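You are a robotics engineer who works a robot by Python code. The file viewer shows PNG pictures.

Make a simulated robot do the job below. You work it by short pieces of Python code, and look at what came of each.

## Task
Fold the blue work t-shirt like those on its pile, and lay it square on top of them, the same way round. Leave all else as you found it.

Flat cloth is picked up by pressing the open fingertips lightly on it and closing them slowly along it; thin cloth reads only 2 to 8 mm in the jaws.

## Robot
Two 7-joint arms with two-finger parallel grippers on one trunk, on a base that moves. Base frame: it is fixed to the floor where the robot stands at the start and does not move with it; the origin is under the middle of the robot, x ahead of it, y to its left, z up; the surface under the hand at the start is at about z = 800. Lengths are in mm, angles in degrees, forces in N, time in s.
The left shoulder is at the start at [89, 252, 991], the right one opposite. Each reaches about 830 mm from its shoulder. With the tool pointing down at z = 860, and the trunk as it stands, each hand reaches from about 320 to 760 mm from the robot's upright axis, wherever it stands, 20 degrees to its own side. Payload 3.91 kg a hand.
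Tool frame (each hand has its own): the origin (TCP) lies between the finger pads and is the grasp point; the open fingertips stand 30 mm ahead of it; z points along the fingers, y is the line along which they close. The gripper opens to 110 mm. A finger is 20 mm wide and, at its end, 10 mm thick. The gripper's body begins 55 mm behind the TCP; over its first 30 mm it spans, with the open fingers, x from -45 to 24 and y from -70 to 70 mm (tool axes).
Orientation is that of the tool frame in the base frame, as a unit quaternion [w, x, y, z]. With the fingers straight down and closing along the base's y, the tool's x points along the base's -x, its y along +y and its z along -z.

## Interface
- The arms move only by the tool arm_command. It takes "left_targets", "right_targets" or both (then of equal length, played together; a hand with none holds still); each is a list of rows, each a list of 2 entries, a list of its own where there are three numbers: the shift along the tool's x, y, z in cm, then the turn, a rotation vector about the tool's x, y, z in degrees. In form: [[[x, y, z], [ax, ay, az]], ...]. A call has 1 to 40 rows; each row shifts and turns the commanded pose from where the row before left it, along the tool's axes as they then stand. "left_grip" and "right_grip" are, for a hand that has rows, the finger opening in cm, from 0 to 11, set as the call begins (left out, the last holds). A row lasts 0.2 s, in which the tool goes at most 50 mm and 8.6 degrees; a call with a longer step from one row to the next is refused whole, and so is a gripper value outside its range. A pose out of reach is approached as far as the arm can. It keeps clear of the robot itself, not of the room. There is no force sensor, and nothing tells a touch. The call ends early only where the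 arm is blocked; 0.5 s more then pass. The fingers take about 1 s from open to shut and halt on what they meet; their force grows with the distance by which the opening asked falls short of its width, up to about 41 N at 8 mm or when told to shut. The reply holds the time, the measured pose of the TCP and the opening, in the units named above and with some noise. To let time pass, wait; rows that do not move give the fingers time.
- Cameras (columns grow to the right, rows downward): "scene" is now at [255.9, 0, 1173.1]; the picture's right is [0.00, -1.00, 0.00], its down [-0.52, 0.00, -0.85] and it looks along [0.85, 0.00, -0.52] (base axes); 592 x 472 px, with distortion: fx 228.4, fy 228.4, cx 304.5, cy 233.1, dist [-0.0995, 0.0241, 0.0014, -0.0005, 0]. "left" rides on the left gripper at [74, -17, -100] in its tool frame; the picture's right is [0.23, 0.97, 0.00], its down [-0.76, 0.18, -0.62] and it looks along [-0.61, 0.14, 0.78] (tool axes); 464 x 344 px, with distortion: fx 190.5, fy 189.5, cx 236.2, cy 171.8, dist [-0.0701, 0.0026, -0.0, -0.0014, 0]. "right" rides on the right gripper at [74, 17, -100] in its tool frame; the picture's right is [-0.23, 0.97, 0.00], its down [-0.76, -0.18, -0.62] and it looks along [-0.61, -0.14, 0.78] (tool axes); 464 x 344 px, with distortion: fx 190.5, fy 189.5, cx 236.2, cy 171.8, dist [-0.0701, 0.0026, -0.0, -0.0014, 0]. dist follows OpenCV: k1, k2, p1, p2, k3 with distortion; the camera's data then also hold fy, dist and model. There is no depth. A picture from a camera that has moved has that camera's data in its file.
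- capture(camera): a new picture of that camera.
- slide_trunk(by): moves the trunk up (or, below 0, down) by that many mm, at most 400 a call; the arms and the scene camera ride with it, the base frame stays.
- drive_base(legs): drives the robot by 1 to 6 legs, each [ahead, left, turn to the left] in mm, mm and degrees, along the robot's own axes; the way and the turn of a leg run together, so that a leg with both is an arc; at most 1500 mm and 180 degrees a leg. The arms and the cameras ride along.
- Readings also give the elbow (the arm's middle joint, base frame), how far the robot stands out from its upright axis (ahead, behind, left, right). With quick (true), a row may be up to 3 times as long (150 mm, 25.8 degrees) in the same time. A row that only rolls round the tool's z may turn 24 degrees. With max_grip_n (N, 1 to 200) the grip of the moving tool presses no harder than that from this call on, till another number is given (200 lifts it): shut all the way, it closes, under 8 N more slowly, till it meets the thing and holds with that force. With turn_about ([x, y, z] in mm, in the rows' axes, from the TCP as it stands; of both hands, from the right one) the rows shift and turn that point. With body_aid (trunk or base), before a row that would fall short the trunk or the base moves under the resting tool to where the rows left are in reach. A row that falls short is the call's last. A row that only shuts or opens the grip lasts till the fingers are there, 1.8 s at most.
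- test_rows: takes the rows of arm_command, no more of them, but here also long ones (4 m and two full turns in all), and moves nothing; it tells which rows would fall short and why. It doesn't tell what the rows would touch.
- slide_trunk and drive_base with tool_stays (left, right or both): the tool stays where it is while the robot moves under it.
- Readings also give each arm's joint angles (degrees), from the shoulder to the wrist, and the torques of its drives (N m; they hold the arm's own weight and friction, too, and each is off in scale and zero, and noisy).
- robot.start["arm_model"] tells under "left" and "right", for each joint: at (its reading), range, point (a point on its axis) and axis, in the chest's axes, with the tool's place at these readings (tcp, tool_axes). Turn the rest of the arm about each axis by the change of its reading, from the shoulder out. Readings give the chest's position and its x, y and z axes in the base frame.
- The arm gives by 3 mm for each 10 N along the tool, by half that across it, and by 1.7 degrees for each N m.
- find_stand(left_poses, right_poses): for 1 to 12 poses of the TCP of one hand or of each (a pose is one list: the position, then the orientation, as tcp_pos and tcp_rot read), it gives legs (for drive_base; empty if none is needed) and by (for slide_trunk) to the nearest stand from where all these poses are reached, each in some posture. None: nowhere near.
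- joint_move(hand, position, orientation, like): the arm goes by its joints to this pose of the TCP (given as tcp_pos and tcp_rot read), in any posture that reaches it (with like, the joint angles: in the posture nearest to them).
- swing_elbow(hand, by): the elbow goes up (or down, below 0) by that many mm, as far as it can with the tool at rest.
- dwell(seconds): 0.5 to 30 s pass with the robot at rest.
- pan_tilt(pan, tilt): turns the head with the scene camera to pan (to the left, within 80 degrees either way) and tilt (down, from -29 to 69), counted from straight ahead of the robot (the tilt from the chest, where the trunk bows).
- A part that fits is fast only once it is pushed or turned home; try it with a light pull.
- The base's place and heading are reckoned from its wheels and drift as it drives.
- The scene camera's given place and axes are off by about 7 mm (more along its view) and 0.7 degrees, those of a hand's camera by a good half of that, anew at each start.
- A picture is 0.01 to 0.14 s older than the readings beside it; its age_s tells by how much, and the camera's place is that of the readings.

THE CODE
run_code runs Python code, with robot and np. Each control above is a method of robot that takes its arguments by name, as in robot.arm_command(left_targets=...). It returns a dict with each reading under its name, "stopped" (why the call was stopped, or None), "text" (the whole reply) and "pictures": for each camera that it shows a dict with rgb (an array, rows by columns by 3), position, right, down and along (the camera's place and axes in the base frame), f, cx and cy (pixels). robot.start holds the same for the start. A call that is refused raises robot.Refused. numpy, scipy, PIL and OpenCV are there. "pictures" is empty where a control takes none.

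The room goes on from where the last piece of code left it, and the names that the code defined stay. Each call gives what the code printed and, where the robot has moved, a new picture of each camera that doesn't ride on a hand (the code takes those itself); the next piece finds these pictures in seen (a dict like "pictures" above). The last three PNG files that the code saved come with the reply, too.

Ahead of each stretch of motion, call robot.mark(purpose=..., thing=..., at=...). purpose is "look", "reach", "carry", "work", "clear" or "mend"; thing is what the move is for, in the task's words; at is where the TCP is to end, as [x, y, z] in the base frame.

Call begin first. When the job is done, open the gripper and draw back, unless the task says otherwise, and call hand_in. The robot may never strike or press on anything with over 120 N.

Request:
begin()

```text
The code runs in /workdir/runs/start0.
clock: 0.0
left_tcp_pos: [476.2, 198.9, 960.0]
left_tcp_rot: [0.0, 0.0, 1.0, -0.001]
left_grip_width: 109.8
left_joint angles: [128.4, 40.8, -64.0, 109.1, 101.3, -115.2, 71.2]
left_joint torques: [15.04, -0.01, 5.52, -1.46, 0.03, -0.07, 0.02]
left_elbow: [356.2, 449.6, 1013.6]
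right_tcp_pos: [343.6, -126.4, 1034.5]
right_tcp_rot: [0.001, 0.0, 1.0, -0.001]
right_grip_width: 110.1
right_joint angles: [140.1, 30.0, -57.4, 121.3, -56.4, 115.2, -77.4]
right_joint torques: [15.04, 0.39, 6.18, -2.59, 0.07, -0.1, 0.16]
right_elbow: [379.3, -395.6, 1080.8]
trunk travel left (down, up): [-250.0, 264.0]
robot x, y, heading: [-1.4, 2.7, 0.0]
stands out: [522.0, 321.0, 524.0, 471.0]
chest position: [72.3, -1.2, 1003.0]
chest axes: [[0.8068, 0.0, -0.5908], [0.0, 1.0, 0.0], [0.5908, 0.0, 0.8068]]
head pan, tilt: [0.0, 31.6]
at 0 s; pictures: scene
```

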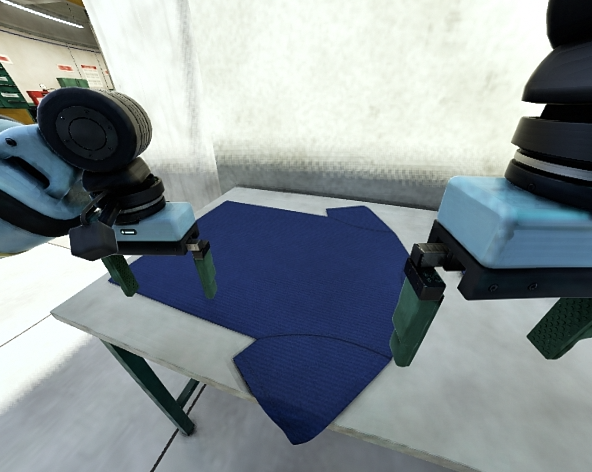

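```python
from PIL import Image
import cv2, json
print(robot.start.keys())
print({k:v for k,v in robot.start.items() if k not in ('pictures','text')})
def save(p,name,s=2):
    im=Image.fromarray(p['rgb']); im=im.resize((im.width*s,im.height*s),Image.LANCZOS); im.save(name)
pics={}
for c in ['scene','left','right']:
    r=robot.capture(camera=c); p=r['pictures'][c]; pics[c]=p; save(p,c+'.png')
    print({k:v for k,v in p.items() if k!='rgb'})
```

```text
dict_keys(['stopped', 'text', 'clock', 'left_tcp_pos', 'left_tcp_rot', 'left_grip_width', 'left_joint angles', 'left_joint torques', 'left_elbow', 'right_tcp_pos', 'right_tcp_rot', 'right_grip_width', 'right_joint angles', 'right_joint torques', 'right_elbow', 'trunk travel left (down, up)', 'robot x, y, heading', 'stands out', 'chest position', 'chest axes', 'head pan, tilt', 'pictures', 'arm_model'])
{'stopped': None, 'clock': 0.0, 'left_tcp_pos': [476.2, 198.9, 960.0], 'left_tcp_rot': [0.0, 0.0, 1.0, -0.001], 'left_grip_width': 109.8, 'left_joint angles': [128.4, 40.8, -64.0, 109.1, 101.3, -115.2, 71.2], 'left_joint torques': [15.04, -0.01, 5.52, -1.46, 0.03, -0.07, 0.02], 'left_elbow': [356.2, 449.6, 1013.6], 'right_tcp_pos': [343.6, -126.4, 1034.5], 'right_tcp_rot': [0.001, 0.0, 1.0, -0.001], 'right_grip_width': 110.1, 'right_joint angles': [140.1, 30.0, -57.4, 121.3, -56.4, 115.2, -77.4], 'right_joint torques': [15.04, 0.39, 6.18, -2.59, 0.07, -0.1, 0.16], 'right_elbow': [379.3, -395.6, 1080.8], 'trunk travel left (down, up)': [-250.0, 264.0], 'robot x, y, heading': [-1.4, 2.7, 0.0], 'stands out': [522.0, 321.0, 524.0, 471.0], 'chest position': [72.3, -1.2, 1003.0], 'chest axes': [[0.8068, 0.0, -0.5908], [0.0, 1.0, 0.0], [0.5908, 0.0, 0.8068]], 'head pan, tilt': [0.0, 31.6], 'arm_model': {'left': {'at': [128.38, 40.78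, -64.03, 109.05, 101.29, -115.17, 71.18], 'range': [[-66.0, 170.0], [-23.0, 147.0], [-147.0, 147.0], [2.0, 144.0], [-164.0, 164.0], [-115.0, 115.0], [-172.0, 172.0]], 'point': [[20.0, 182.0, 0.0], [20.0, 252.0, 0.0], [79.3, 317.2, 46.9], [223.2, 449.0, 177.7], [240.4, 376.6, 248.6], [237.1, 197.6, 356.3], [269.6, 197.6, 312.0]], 'axis': [[0.0, -1.0, 0.0], [-0.6208, 0.0, 0.7839], [-0.5936, -0.6532, -0.4701], [0.7824, -0.3316, -0.5272], [0.0156, 0.8567, -0.5156], [-0.7637, -0.3226, -0.5592], [-0.5908, 0.0, 0.8069]], 'slides': [False, False, False, False, False, False, False], 'tcp': [349.3, 197.6, 203.0], 'tool_axes': [[-0.8069, -0.0001, -0.5908], [-0.0001, 1.0, 0.0], [0.5908, 0.0, -0.8069]]}, 'right': {'at': [140.09, 29.97, -57.41, 121.34, -56.39, 115.16, -77.35], 'range': [[-66.0, 170.0], [-23.0, 147.0], [-147.0, 147.0], [2.0, 144.0], [-164.0, 164.0], [-115.0, 115.0], [-172.0, 172.0]], 'point': [[20.0, -182.0, 0.0], [20.0, -252.0, 0.0], [75.5, -301.9, 66.3], [200.7, -396.3, 241.2], [172.3, -310.9, 290.8], [86.3, -126.4, 337.8], [118.9, -126.4, 293.5]], 'axis': [[0.0, -1.0, 0.0], [0.767, 0.0, -0.6416], [0.5558, -0.4995, 0.6645], [-0.8189, -0.4666, 0.3343], [-0.4113, 0.8832, 0.2252], [-0.7867, -0.2191, -0.5772], [0.5916, -0.0003, -0.8062]], 'slides': [False, False, False, False, False, False, False], 'tcp': [198.8, -126.5, 184.7], 'tool_axes': [[-0.8062, -0.0001, -0.5916], [0.0001, 1.0, -0.0003], [0.5916, -0.0003, -0.8062]]}}}
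{'position': array([ 255.9,    0. , 1173.1]), 'right': array([ 0., -1.,  0.]), 'down': array([-0.5237,  0.    , -0.8519]), 'along': array([ 0.8519,  0.    , -0.5237]), 'f': 228.4, 'cx': 304.5, 'cy': 233.1, 'fy': 228.4, 'dist': array([-0.0995,  0.0241,  0.0014, -0.0005,  0.    ]), 'model': 'radial', 'age_s': 0.035}
{'position': array([ 401. ,  180.8, 1060.7]), 'right': array([-2.273e-01,  9.738e-01,  9.000e-04]), 'down': array([0.7618, 0.1772, 0.6231]), 'along': array([ 0.6066,  0.1424, -0.7822]), 'f': 190.5, 'cx': 236.2, 'cy': 171.8, 'fy': 189.5, 'dist': array([-0.0701,  0.0026, -0.    , -0.0014,  0.    ]), 'model': 'radial', 'age_s': 0.046}
{'position': array([ 269.5, -109.5, 1134. ]), 'right': array([ 2.269e-01,  9.739e-01, -1.000e-04]), 'down': array([ 0.7614, -0.1773,  0.6237]), 'along': array([ 0.6074, -0.1415, -0.7818]), 'f': 190.5, 'cx': 236.2, 'cy': 171.8, 'fy': 189.5, 'dist': array([-0.0701,  0.0026, -0.    , -0.0014,  0.    ]), 'model': 'radial', 'age_s': 0.036}
at 0 s; pictures: scene.png, left.png, right.png
```

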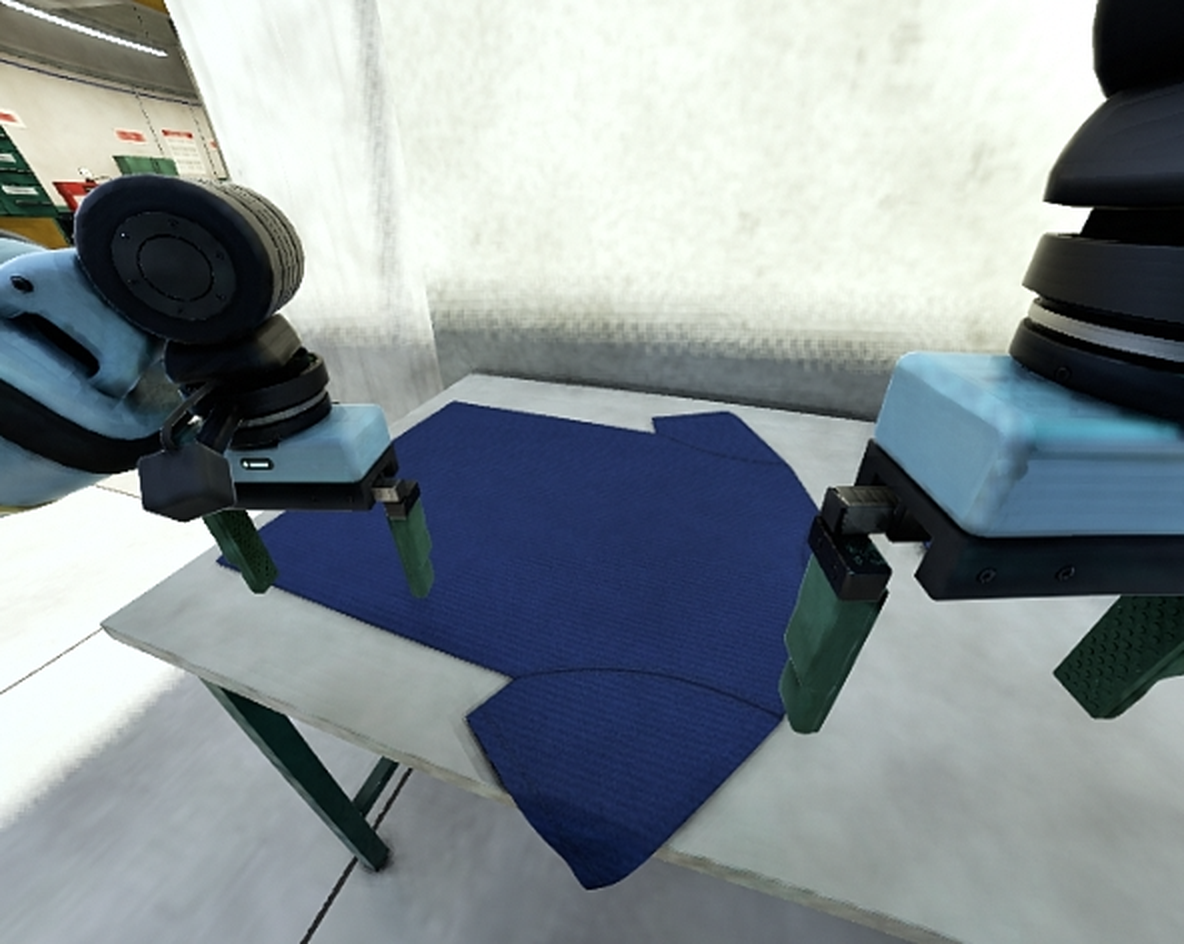

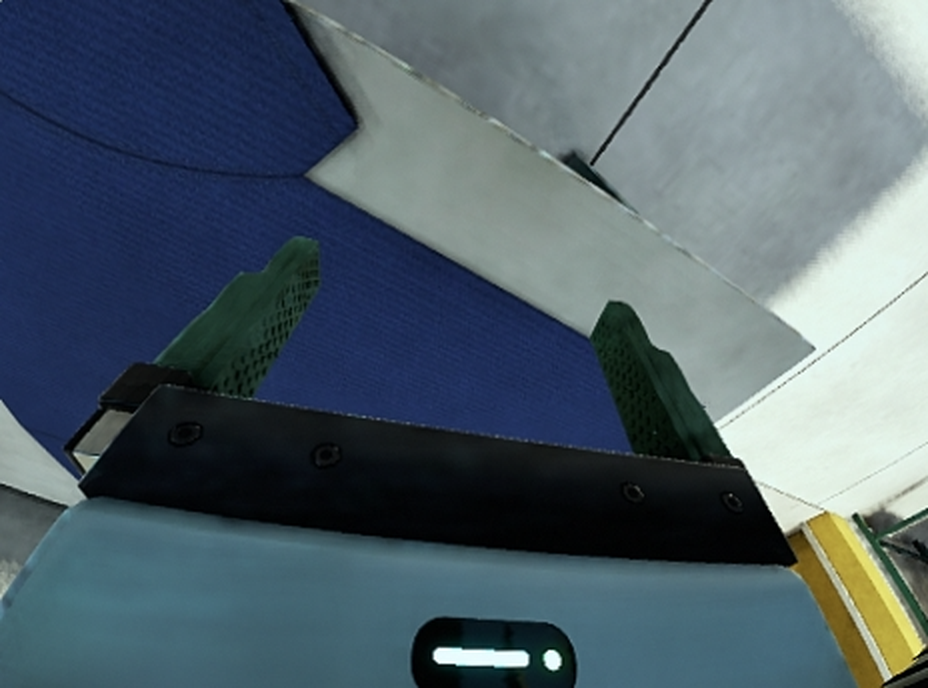

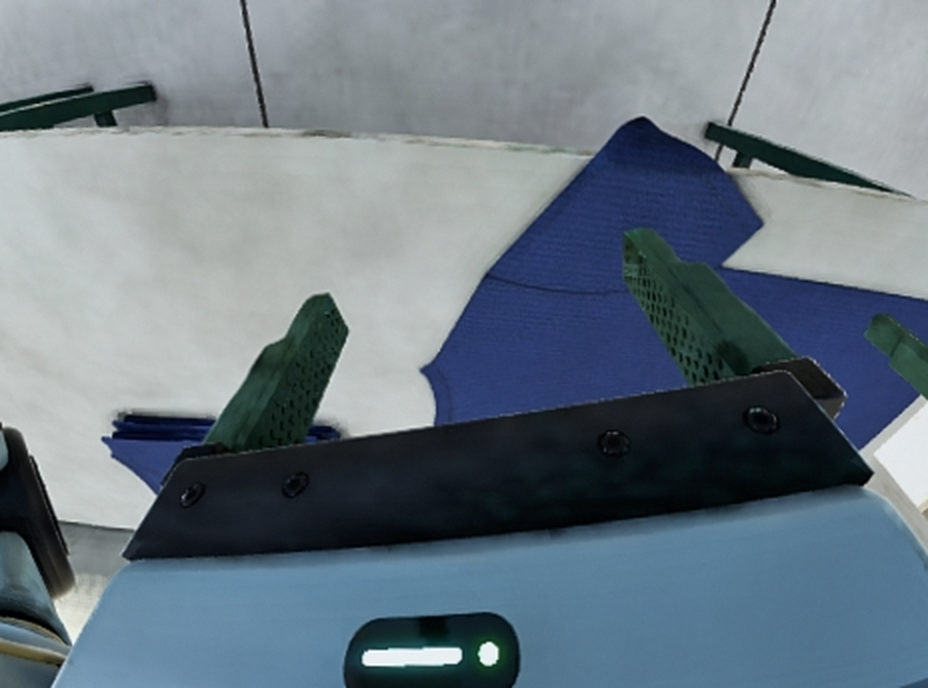

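```python
from scipy.spatial.transform import Rotation as Rot
def K(p): return np.array([[p['f'],0,p['cx']],[0,p.get('fy',p['f']),p['cy']],[0,0,1.]])
def Rm(p): return np.array([p['right'],p['down'],p['along']])
def ray(p,uv):
    uv=np.array(uv,float).reshape(-1,1,2)
    n=cv2.undistortPointsIter(uv,K(p),np.array(p['dist']),None,None,(3,100,1e-9)).reshape(-1,2)
    return np.c_[n,np.ones(len(n))]@Rm(p)
def unp(p,uv,z=800):
    d=ray(p,uv); t=(z-p['position'][2])/d[:,2]
    return p['position']+d*t[:,None]
def proj(p,X):
    X=np.array(X,float).reshape(-1,3)
    c=(X-p['position'])@Rm(p).T
    zz=np.maximum(c[:,2],1e-3)
    x=c[:,0]/zz;y=c[:,1]/zz; r2=x*x+y*y
    k1,k2,p1,p2,k3=p['dist']
    f=1+k1*r2+k2*r2*r2+k3*r2**3
    xd=x*f+2*p1*x*y+p2*(r2+2*x*x); yd=y*f+p1*(r2+2*y*y)+2*p2*x*y
    uv=np.c_[xd*p['f']+p['cx'],yd*p.get('fy',p['f'])+p['cy']]
    uv[(c[:,2]<1)|(r2>4.5)]=-1000
    return uv
def top(p,name,z=800,xr=(100,1300),yr=(-900,900),s=0.7,grid=100,gain=1.0):
    xs=np.arange(xr[1],xr[0],-1/s); ys=np.arange(yr[1],yr[0],-1/s)
    X,Y=np.meshgrid(xs,ys,indexing='ij')
    uv=proj(p,np.c_[X.ravel(),Y.ravel(),np.full(X.size,z)]).astype('f4')
    im=cv2.remap(p['rgb'],uv[:,0].reshape(X.shape),uv[:,1].reshape(X.shape),cv2.INTER_CUBIC)
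    im=np.clip(im*gain,0,255).astype('u1').copy()
    if grid:
        ov=im.copy()
        for x in range(int(np.ceil(xr[0]/grid)*grid),int(xr[1])+1,grid):
            r=int(round((xr[1]-x)*s)); cv2.line(ov,(0,r),(im.shape[1],r),(255,80,80),1); cv2.putText(im,str(x),(2,r-2),0,0.4,(255,0,0),1);cv2.putText(ov,str(x),(2,r-2),0,0.4,(255,0,0),1)
        for y in range(int(np.ceil(yr[0]/grid)*grid),int(yr[1])+1,grid):
            c=int(round((yr[1]-y)*s)); cv2.line(ov,(c,0),(c,im.shape[0]),(255,80,80),1); cv2.putText(im,str(y),(c+2,12),0,0.4,(255,0,0),1);cv2.putText(ov,str(y),(c+2,12),0,0.4,(255,0,0),1)
        im=cv2.addWeighted(im,0.65,ov,0.35,0)
    if name: Image.fromarray(im).save(name)
    return im
for c in pics: top(pics[c],'t_'+c+'.png')
```

```text
at 0 s; pictures: t_scene.png, t_left.png, t_right.png
```

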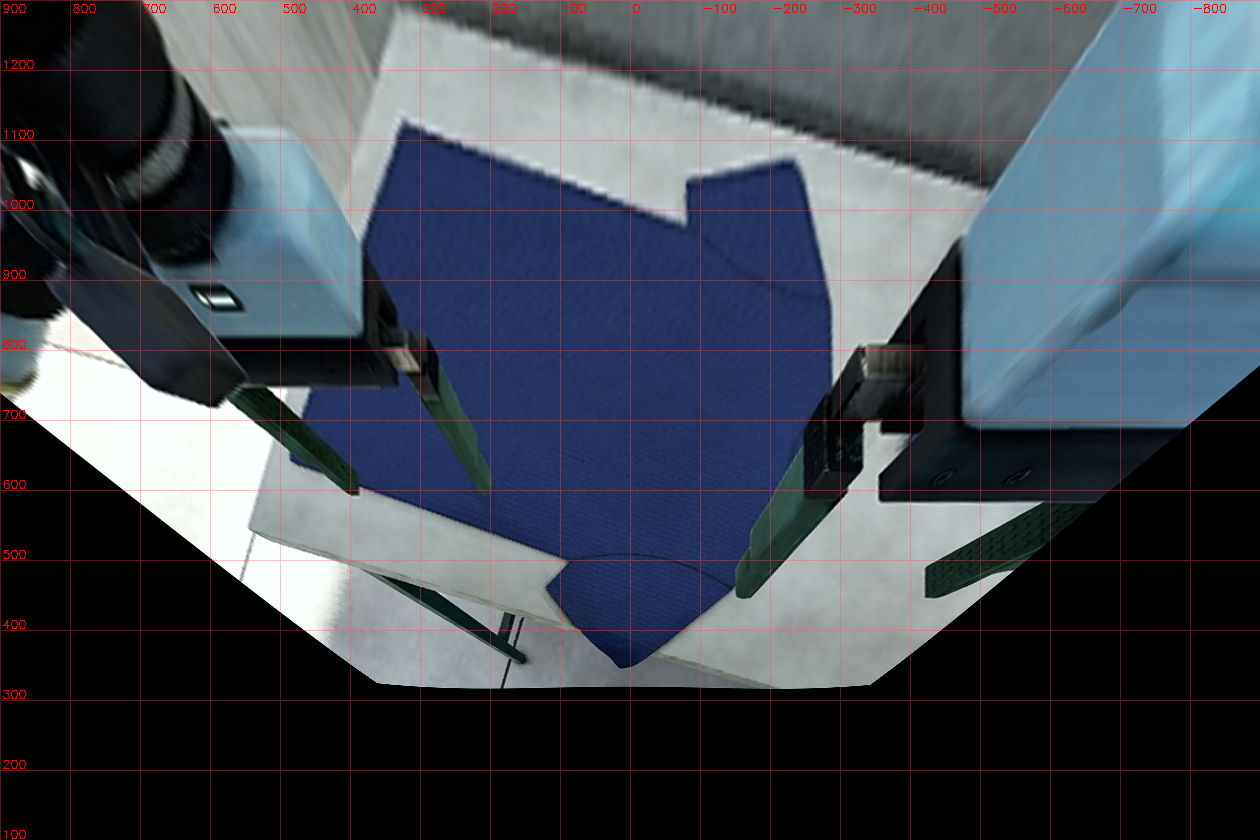

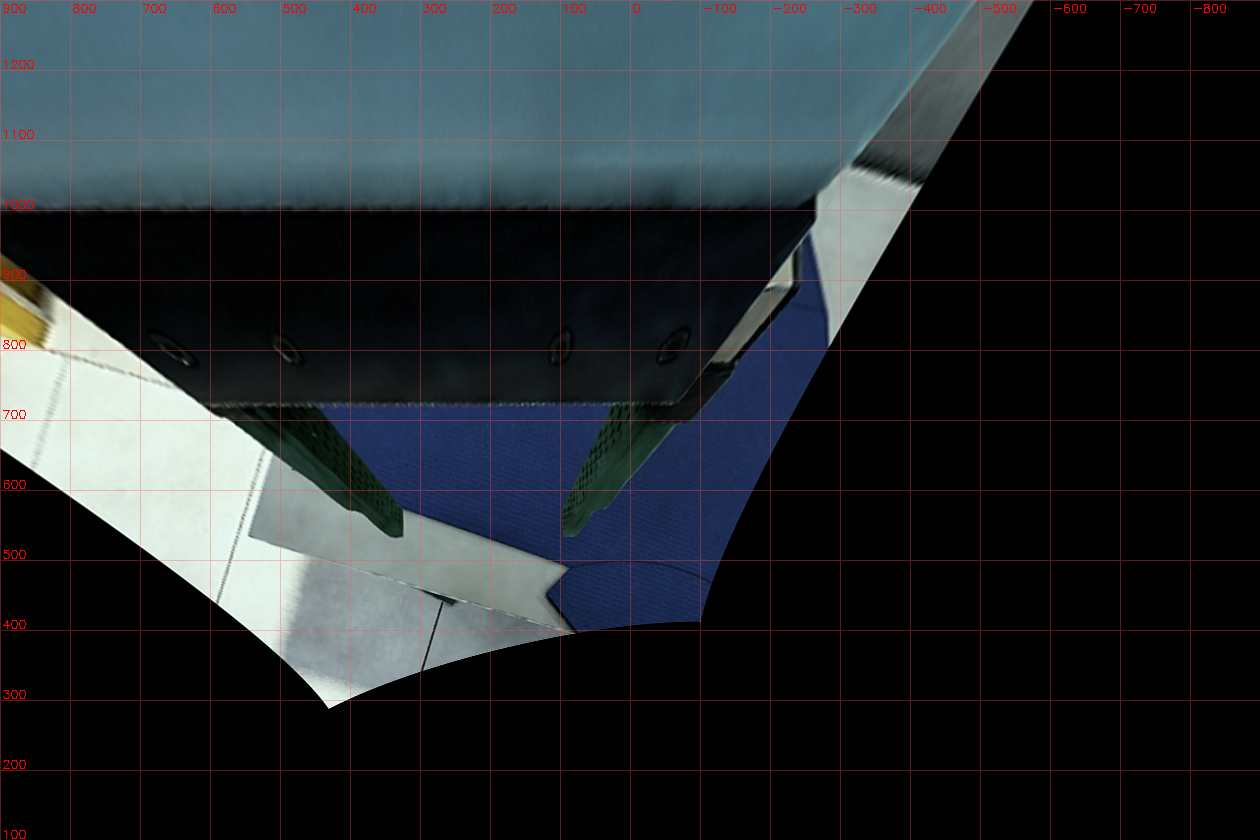

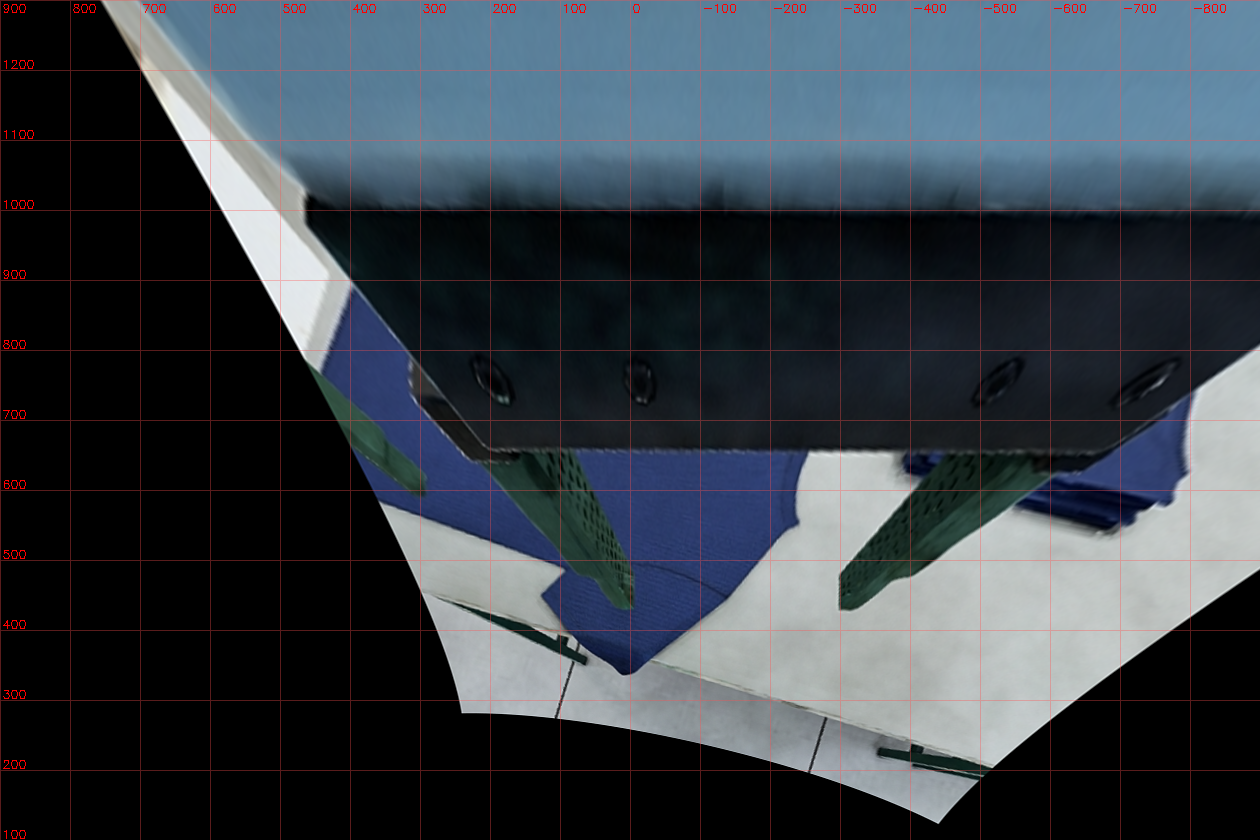

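```python
def q2R(q): return Rot.from_quat([q[1],q[2],q[3],q[0]])
def R2q(R):
    q=R.as_quat(); return [float(q[3]),float(q[0]),float(q[1]),float(q[2])]
DOWN=Rot.from_matrix(np.diag([-1,1,-1.]))
def ori(yaw=0,pitch=0,roll=0,spin=0):
    # yaw about z; pitch>0 leans the fingers ahead; roll>0 leans the fingers to the left; spin about the vertical before leaning
    return Rot.from_euler('z',yaw,degrees=True)*Rot.from_euler('y',-pitch,degrees=True)*Rot.from_euler('x',roll,degrees=True)*Rot.from_euler('z',spin,degrees=True)*DOWN
last=dict(robot.start)
def meas(h,r=None):
    r=r or last
    return np.array(r[h+'_tcp_pos'],float),q2R(r[h+'_tcp_rot'])
cmd={h:meas(h) for h in ('left','right')}
def sync(hs=('left','right')):
    for h in hs: cmd[h]=meas(h)
def show(r=None):
    r=r or last
    print('t',r['clock'],'stopped',r['stopped'],'base',r['robot x, y, heading'],'chest',r['chest position'],'out',r['stands out'],'trunk',r['trunk travel left (down, up)'])
    for h in ('left','right'):
        p,R=meas(h,r)
        print(' ',h,p,'err',np.round(p-cmd[h][0],1),'rot err %.1f'%np.degrees((R*cmd[h][1].inv()).magnitude()),'grip',r[h+'_grip_width'],'q',r[h+'_joint angles'],'elb',r[h+'_elbow'],'tq',r[h+'_joint torques'])
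def torows(start,poses):
    p,R=start; rows=[]
    for p2,R2 in poses:
        d=R.inv().apply(np.array(p2)-p)/10; w=(R.inv()*R2).as_rotvec(degrees=True)
        rows.append([[round(float(v),4) for v in d],[round(float(v),4) for v in w]]); p,R=np.array(p2,float),R2
    return rows
def lin(a,b,n,ease=True):
    out=[]; w=(a[1].inv()*b[1]).as_rotvec()
    for i in range(1,n+1):
        s=i/n
        if ease: s=0.5*s+0.5*(3*s*s-2*s**3)
        out.append((np.array(a[0])+(np.array(b[0])-np.array(a[0]))*s,a[1]*Rot.from_rotvec(w*s)))
    return out
def nrows(a,b,v=38,w=6.5):
    return int(max(1,np.ceil(np.linalg.norm(np.array(b[0])-a[0])/v),np.ceil(np.degrees((a[1].inv()*b[1]).magnitude())/w)))
def play(L=None,R=None,lg=None,rg=None,quiet=False,**kw):
    global last
    a={}
    if L is not None: a['left_targets']=torows(cmd['left'],L)
    if R is not None: a['right_targets']=torows(cmd['right'],R)
    if lg is not None: a['left_grip']=lg
    if rg is not None: a['right_grip']=rg
    r=robot.arm_command(**a,**kw); last=r
    if L is not None: cmd['left']=(np.array(L[-1][0],float),L[-1][1])
    if R is not None: cmd['right']=(np.array(R[-1][0],float),R[-1][1])
    if not quiet or r['stopped']: show(r)
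    return r
def test(L=None,R=None):
    a={}
    if L is not None: a['left_targets']=torows(cmd['left'],L)
    if R is not None: a['right_targets']=torows(cmd['right'],R)
    r=robot.test_rows(**a); return r['text']
def cap(c,name=None,s=2):
    p=robot.capture(camera=c)['pictures'][c]
    if name: save(p,name,s)
    return p
goal=(np.array([536,-510,1081.]),ori(-17.5,20))
path=lin(cmd['right'],goal,nrows(cmd['right'],goal))
print(test(R=path))
```

```text
every row is in reach
at 0 s; pictures: scene
```

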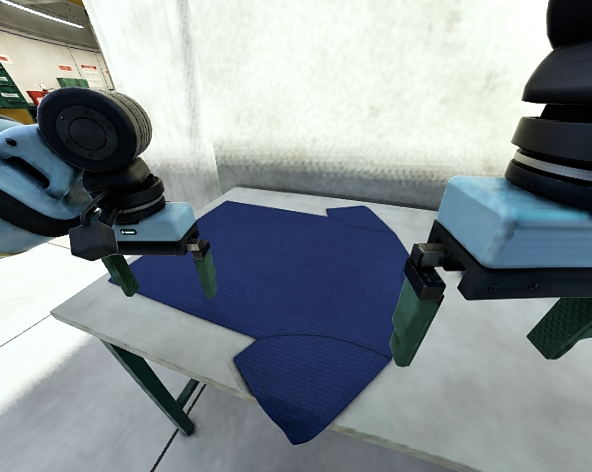

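```python
robot.mark(purpose="look",thing="pile of folded t-shirts",at=[536,-510,1081])
play(R=path)
last=robot.pan_tilt(pan=-30,tilt=40)
ps1=cap('scene','s1.png'); pr1=cap('right','r1.png')
top(ps1,'t1.png')
```

```text
t 3.0 stopped None base [-1.4, 2.7, 0.0] chest [72.2, -1.1, 1002.8] out [572.0, 321.0, 524.0, 608.0] trunk [-250.0, 264.0]
  left [476.1 199.  960.1] err [-0.1  0.1  0.1] rot err 0.0 grip 109.8 q [128.4, 40.8, -64.0, 109.0, 101.3, -115.2, 71.2] elb [356.2, 449.6, 1013.6] tq [15.21, -0.41, 5.31, -1.34, 0.04, -0.06, 0.03]
  right [ 533.3 -509.4 1080.7] err [-2.7  0.6 -0.3] rot err 0.5 grip 110.1 q [154.1, 65.8, -80.0, 81.3, -94.9, 109.6, -149.2] elb [231.2, -543.1, 1073.0] tq [14.54, -5.13, 6.95, 0.19, -0.19, -0.53, 0.26]
at 4 s; pictures: scene, s1.png, r1.png, t1.png
```

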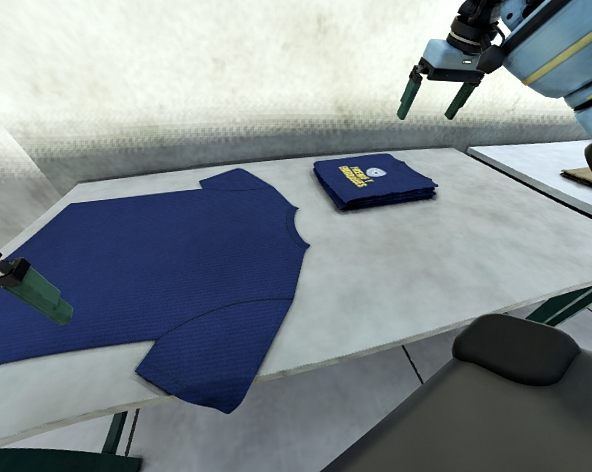

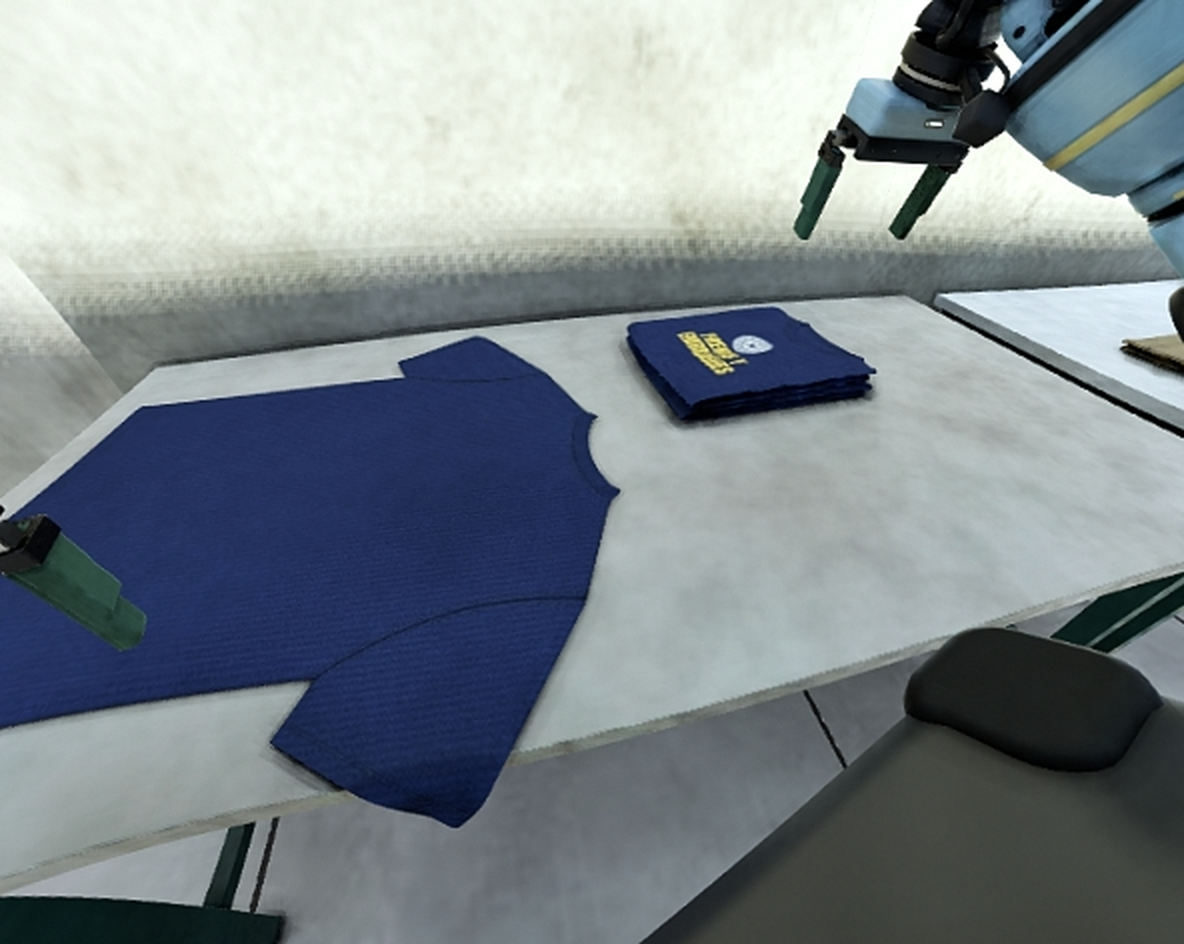

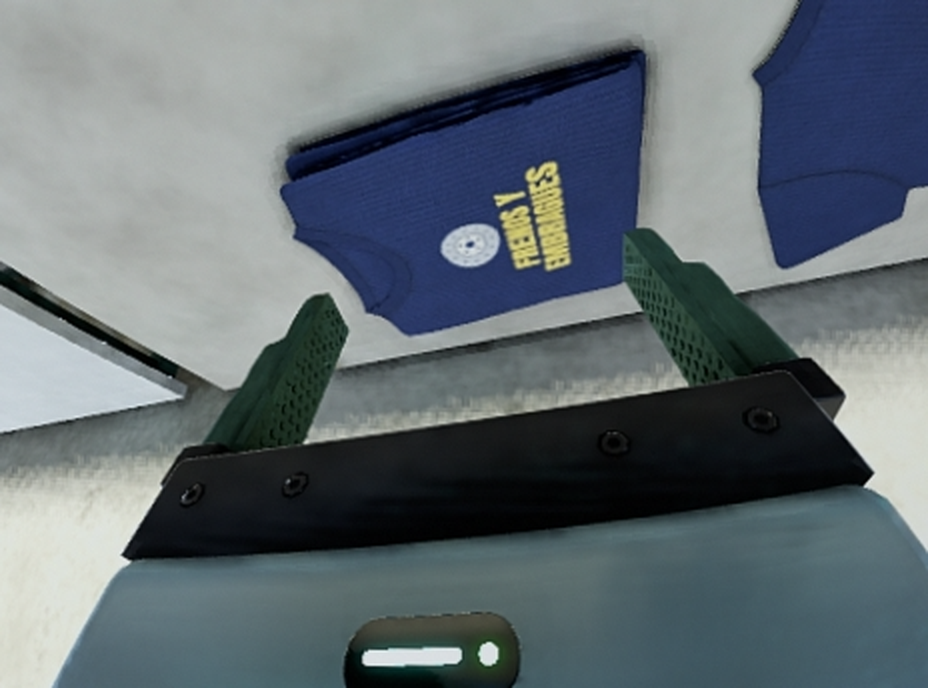

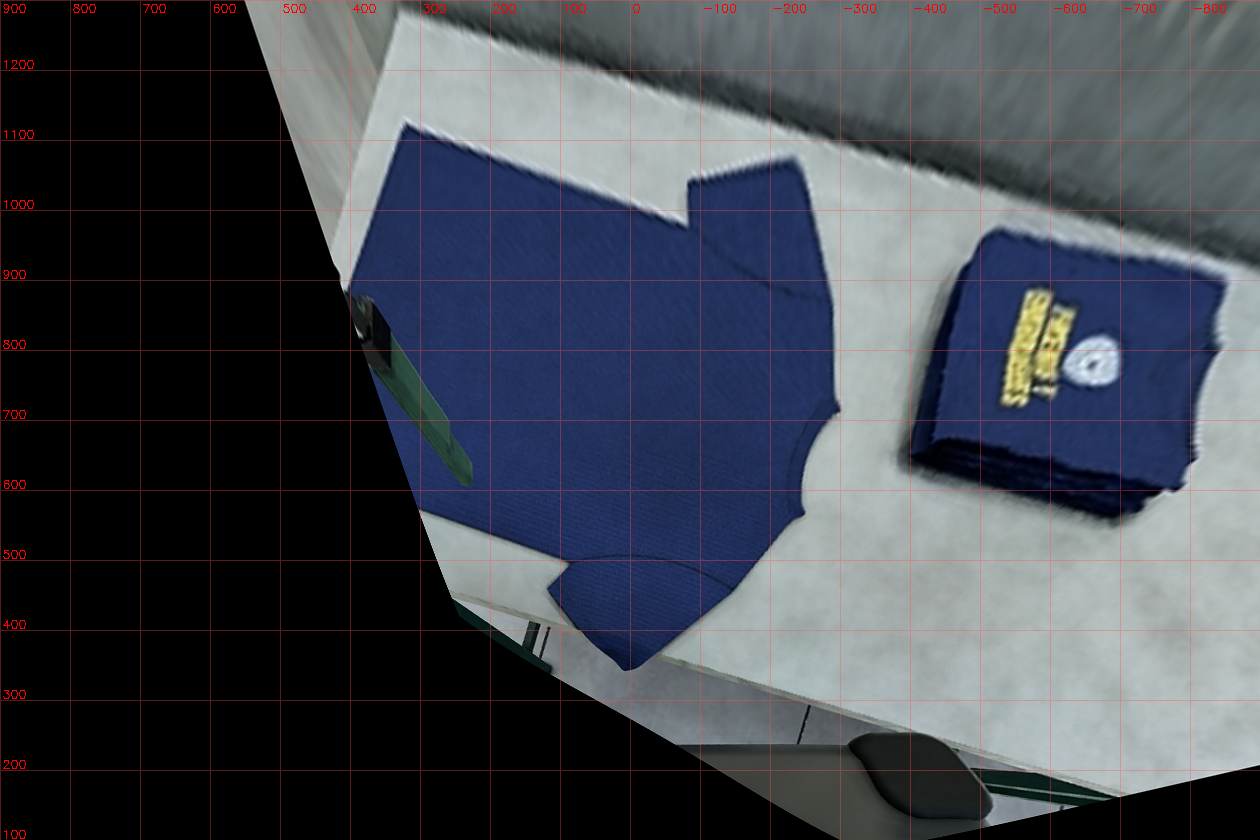

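```python
def capavg(c,n=6):
    ps=[cap(c) for i in range(n)]
    p=dict(ps[-1]); p['rgb']=np.mean([q['rgb'] for q in ps],0).round().astype('u1'); return p
ps1=capavg('scene'); pr1=capavg('right')
def crop(p,box,name,s=6,gam=0.6):
    a=p['rgb'][box[1]:box[3],box[0]:box[2]]
    a=(255*(a/255.)**gam).astype('u1')
    im=cv2.resize(a,None,fx=s,fy=s,interpolation=cv2.INTER_CUBIC)
    for u in range((box[0]//20+1)*20,box[2],20):
        x=int((u-box[0]+.5)*s); cv2.line(im,(x,0),(x,8),(255,0,0),1); cv2.putText(im,str(u),(x+2,18),0,0.4,(255,0,0),1)
    for v in range((box[1]//20+1)*20,box[3],20):
        y=int((v-box[1]+.5)*s); cv2.line(im,(0,y),(8,y),(255,0,0),1); cv2.putText(im,str(v),(10,y+4),0,0.4,(255,0,0),1)
    Image.fromarray(im).save(name)
crop(ps1,(300,140,450,225),'c1.png',8)
crop(pr1,(125,10,345,180),'c2.png',6)
print(pr1['position'],ps1['position'],last['clock'])
```

```text
[ 442.3 -461.9 1149.3] [ 238.3  -45.7 1159.1] 4.4
at 4 s; pictures: c1.png, c2.png
```

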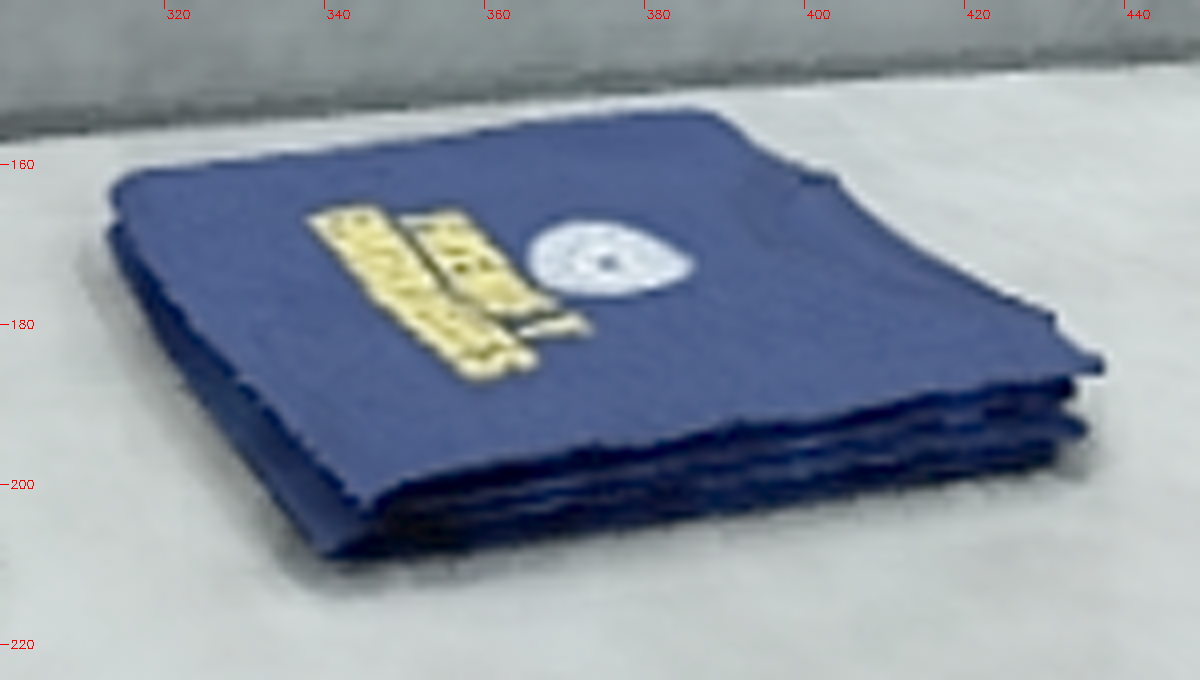

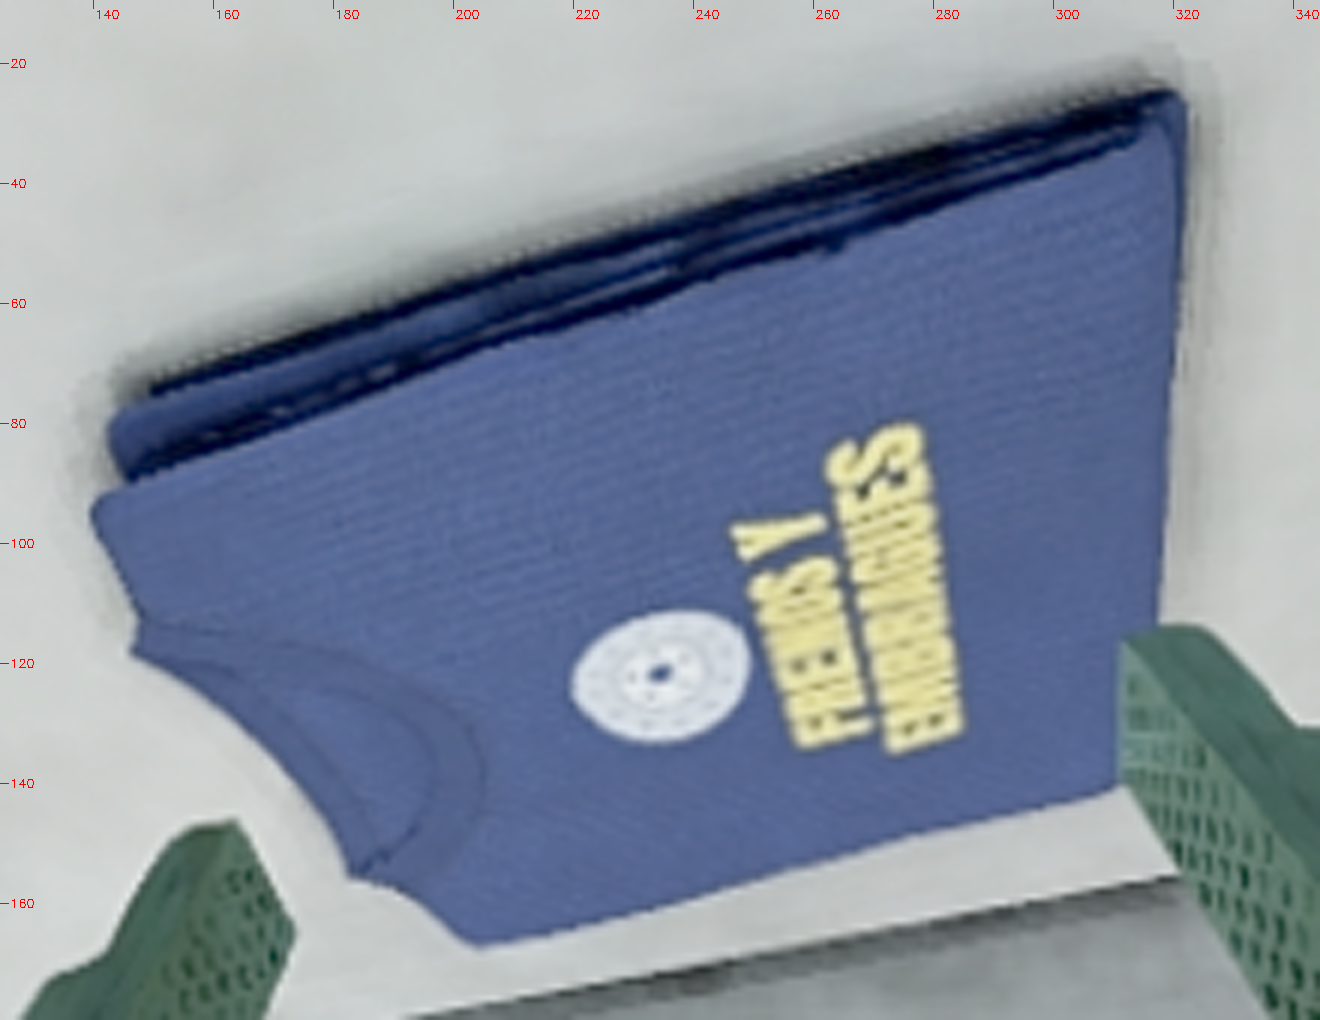

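```python
def tri(obs):
    A=np.zeros((3,3));b=np.zeros(3);L=[]
    for p,uv in obs:
        d=ray(p,uv)[0]; d/=np.linalg.norm(d); M=np.eye(3)-np.outer(d,d); A+=M; b+=M@p['position']; L.append((M,p['position']))
    X=np.linalg.solve(A,b); return X.round(1),[round(float(np.linalg.norm(M@(X-o))),1) for M,o in L]
c1=lambda x,y:(300+x/8-.5,140+y/8-.5)
c2=lambda x,y:(125+x/6-.5,10+y/6-.5)
for nm,a,b in [('logo',(608,263),(659,673)),('neck near',(1055,317),(131,653)),('neck far',(835,177),(350,876)),('sh near',(1104,368),(92,505)),('sh far',(705,110),(478,948)),('fold near',(362,503),(1160,125)),('bottom',(330,558),(1178,92))]:
    print(nm,tri([(ps1,c1(*a)),(pr1,c2(*b))]))
print('neck tip far',tri([(ps1,(298.5,208)),(pr1,(376.5,37.5))]))
print('sleeve tip',tri([(ps1,(238,168)),(pr1,(392,134))]))
print('neck near',tri([(ps1,(310,245)),(pics['right'],(209.5,185))]))
print('armpit',tri([(ps1,(155,340.5)),(pics['right'],(360.5,132)),(pics['left'],(152,88)),(pics['scene'],(255.5,339))]))
print('cuff',tri([(ps1,(135.5,371)),(pics['right'],(382,112)),(pics['left'],(178.5,63)),(pics['scene'],(233,359))]))
print('table corner',tri([(pics['left'],(407.5,174)),(pics['scene'],(50,312))]))
top(pr1,'t2.png',z=838,xr=(450,1000),yr=(-850,-300),s=1.8,grid=50,gain=1.3)
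top(ps1,'t3.png',z=838,xr=(450,1000),yr=(-850,-300),s=1.8,grid=50,gain=1.3)
```

```text
logo (array([ 708.9, -585.5,  842.2]), [4.4, 4.4])
neck near (array([ 599.6, -733.1,  835. ]), [3.9, 3.9])
neck far (array([ 740.9, -763.7,  833.9]), [4.3, 4.3])
sh near (array([ 548.6, -684.1,  848.9]), [3.6, 3.6])
sh far (array([ 808.9, -745.3,  845. ]), [4.4, 4.4])
fold near (array([ 618.8, -388.5,  840.1]), [3.0, 3.0])
bottom (array([ 622. , -378.8,  821.2]), [1.4, 1.4])
neck tip far (array([ 693.6, -290.4,  813.7]), [0.7, 0.7])
sleeve tip (array([1035.6, -226.9,  811.5]), [2.8, 2.8])
neck near (array([ 516.6, -221.5,  848.9]), [3.4, 3.4])
armpit (array([488.9,  87.9, 805.9]), [3.9, 6.5, 2.1, 5.0])
cuff (array([451.8, 119.3, 807.4]), [5.6, 6.8, 3.0, 4.2])
table corner (array([514.9, 490. , 838. ]), [1.5, 1.5])
at 4 s; pictures: t2.png, t3.png
```

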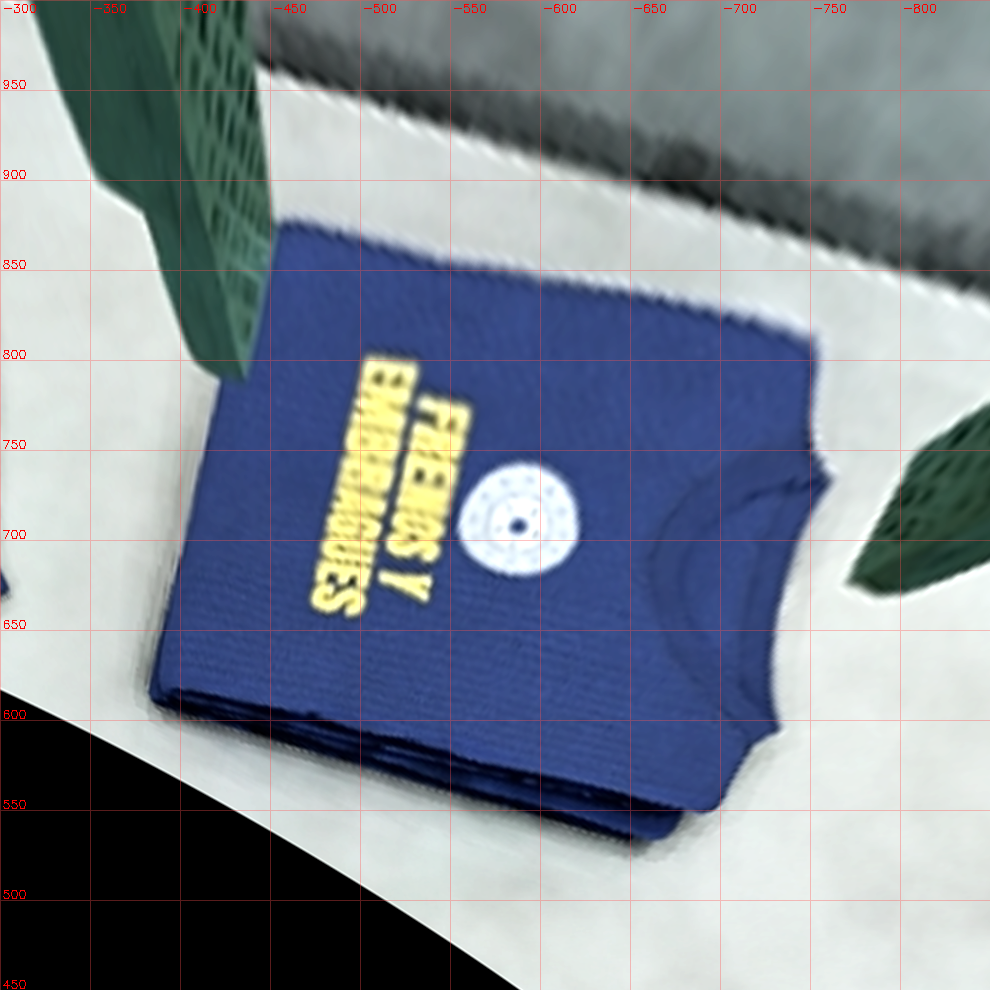

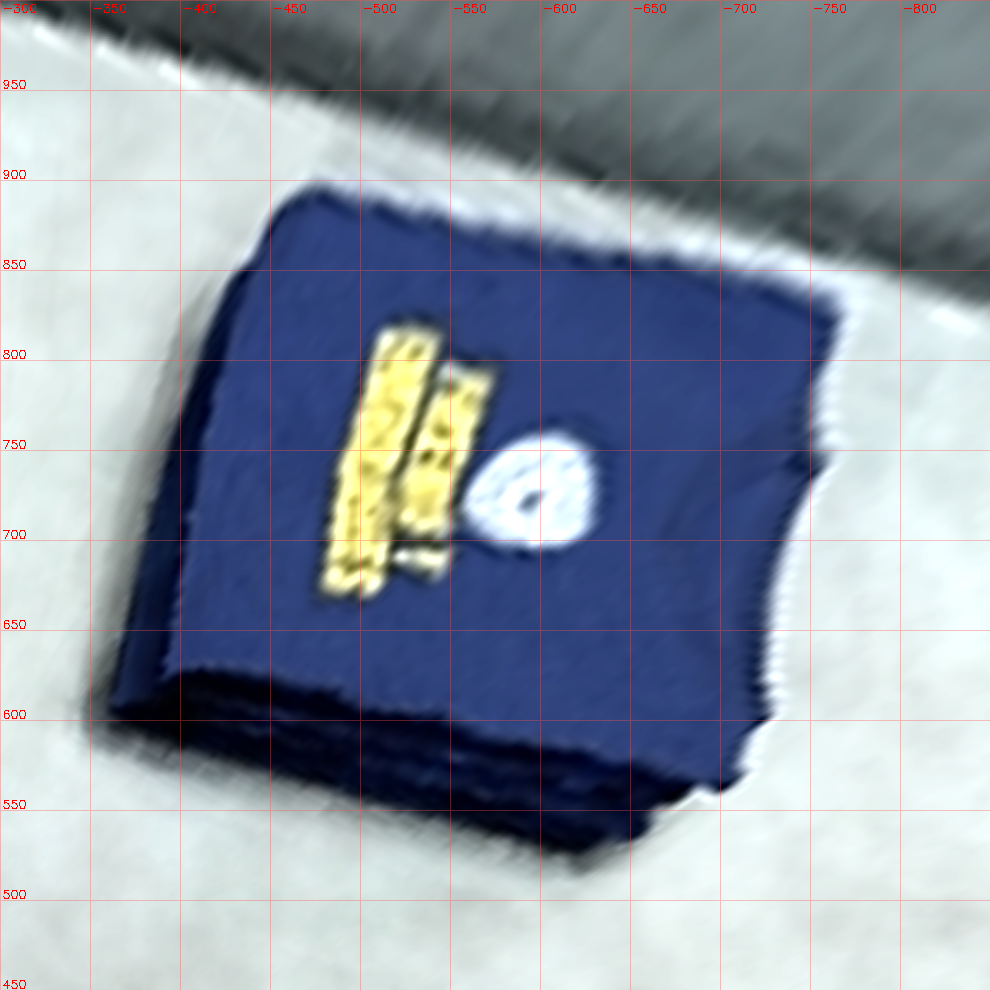

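```python
ps0=pics['scene']
print(ps1['along'],ps1['position'])
# table edge
E=unp(ps0,[(50,312),(330,426),(233,187)],800); print(E.round())
E2=unp(ps1,[(0,440),(255,376),(591,276),(78,183),(452,147)],800); print(E2.round())
d=E2[0]-E2[2]; print('edge angle',np.degrees(np.arctan2(-d[0],d[1])))
YAW=-16.8
nv=np.array([np.cos(np.radians(YAW)),np.sin(np.radians(YAW)),0]); tv=np.array([-nv[1],nv[0],0])
def nt(X): X=np.array(X,float).reshape(-1,3); return np.c_[X@nv,X@tv,X[:,2]].round(1)
print(nt(E),nt(E2))
print('foot',nt(unp(ps0,[(188,435),(180,430),(194,430)],0)), nt(unp(pics['right'],[(353,62),(353,69),(78,44)],0)))
print('bottom row',unp(ps1,[(0,471),(150,471),(300,471),(320,471)],0).round(),unp(ps1,[(0,471),(150,471),(300,471),(320,471)],300).round())
def topf(p,name,z=800,nr=(250,1200),tr=(-800,750),s=0.85,grid=100,gain=1.0,gam=1.0):
    q=dict(p); R=Rot.from_euler('z',-YAW,degrees=True)
    for k in ('position','right','down','along'): q[k]=R.apply(p[k])
    if gam!=1: q['rgb']=(255*(p['rgb']/255.)**gam).astype('u1')
    return top(q,name,z,nr,tr,s,grid,gain)
topf(ps0,'t0.png',803,tr=(-200,750),s=1.1,grid=50,gam=.7); topf(ps1,'t1.png',803,tr=(-200,750),s=1.1,grid=50,gam=.7)
```

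```text
[ 0.6633 -0.3832 -0.6428] [ 238.3  -45.7 1159.1]
[[ 543.  543.  800.]
 [ 366.  -35.  800.]
 [1281.  339.  800.]]
[[  456.   259.   800.]
 [  368.   -39.   800.]
 [  170.  -731.   800.]
 [ 1290.   329.   800.]
 [  819. -1223.   800.]]
edge angle -16.078082891710533
[[ 363.4  676.6  800. ]
 [ 360.2   72.6  800. ]
 [1128.2  694.9  800. ]] [[ 361.3  379.3  800. ]
 [ 364.    69.2  800. ]
 [ 374.3 -651.   800. ]
 [1139.7  687.9  800. ]
 [1137.1 -934.2  800. ]]
foot [[395.8 626.3   0. ]
 [399.  670.4   0. ]
 [418.5 613.6   0. ]] [[ 388.5  614.4    0. ]
 [ 422.9  628.5    0. ]
 [ 383.9 -852.     0. ]]
bottom row [[ 827.  891.    0.]
 [ 540.  437.    0.]
 [ 270.  -46.    0.]
 [ 233. -109.    0.]] [[675. 648. 300.]
 [462. 312. 300.]
 [262. -46. 300.]
 [234. -93. 300.]]
at 4 s; pictures: t0.png, t1.png
```

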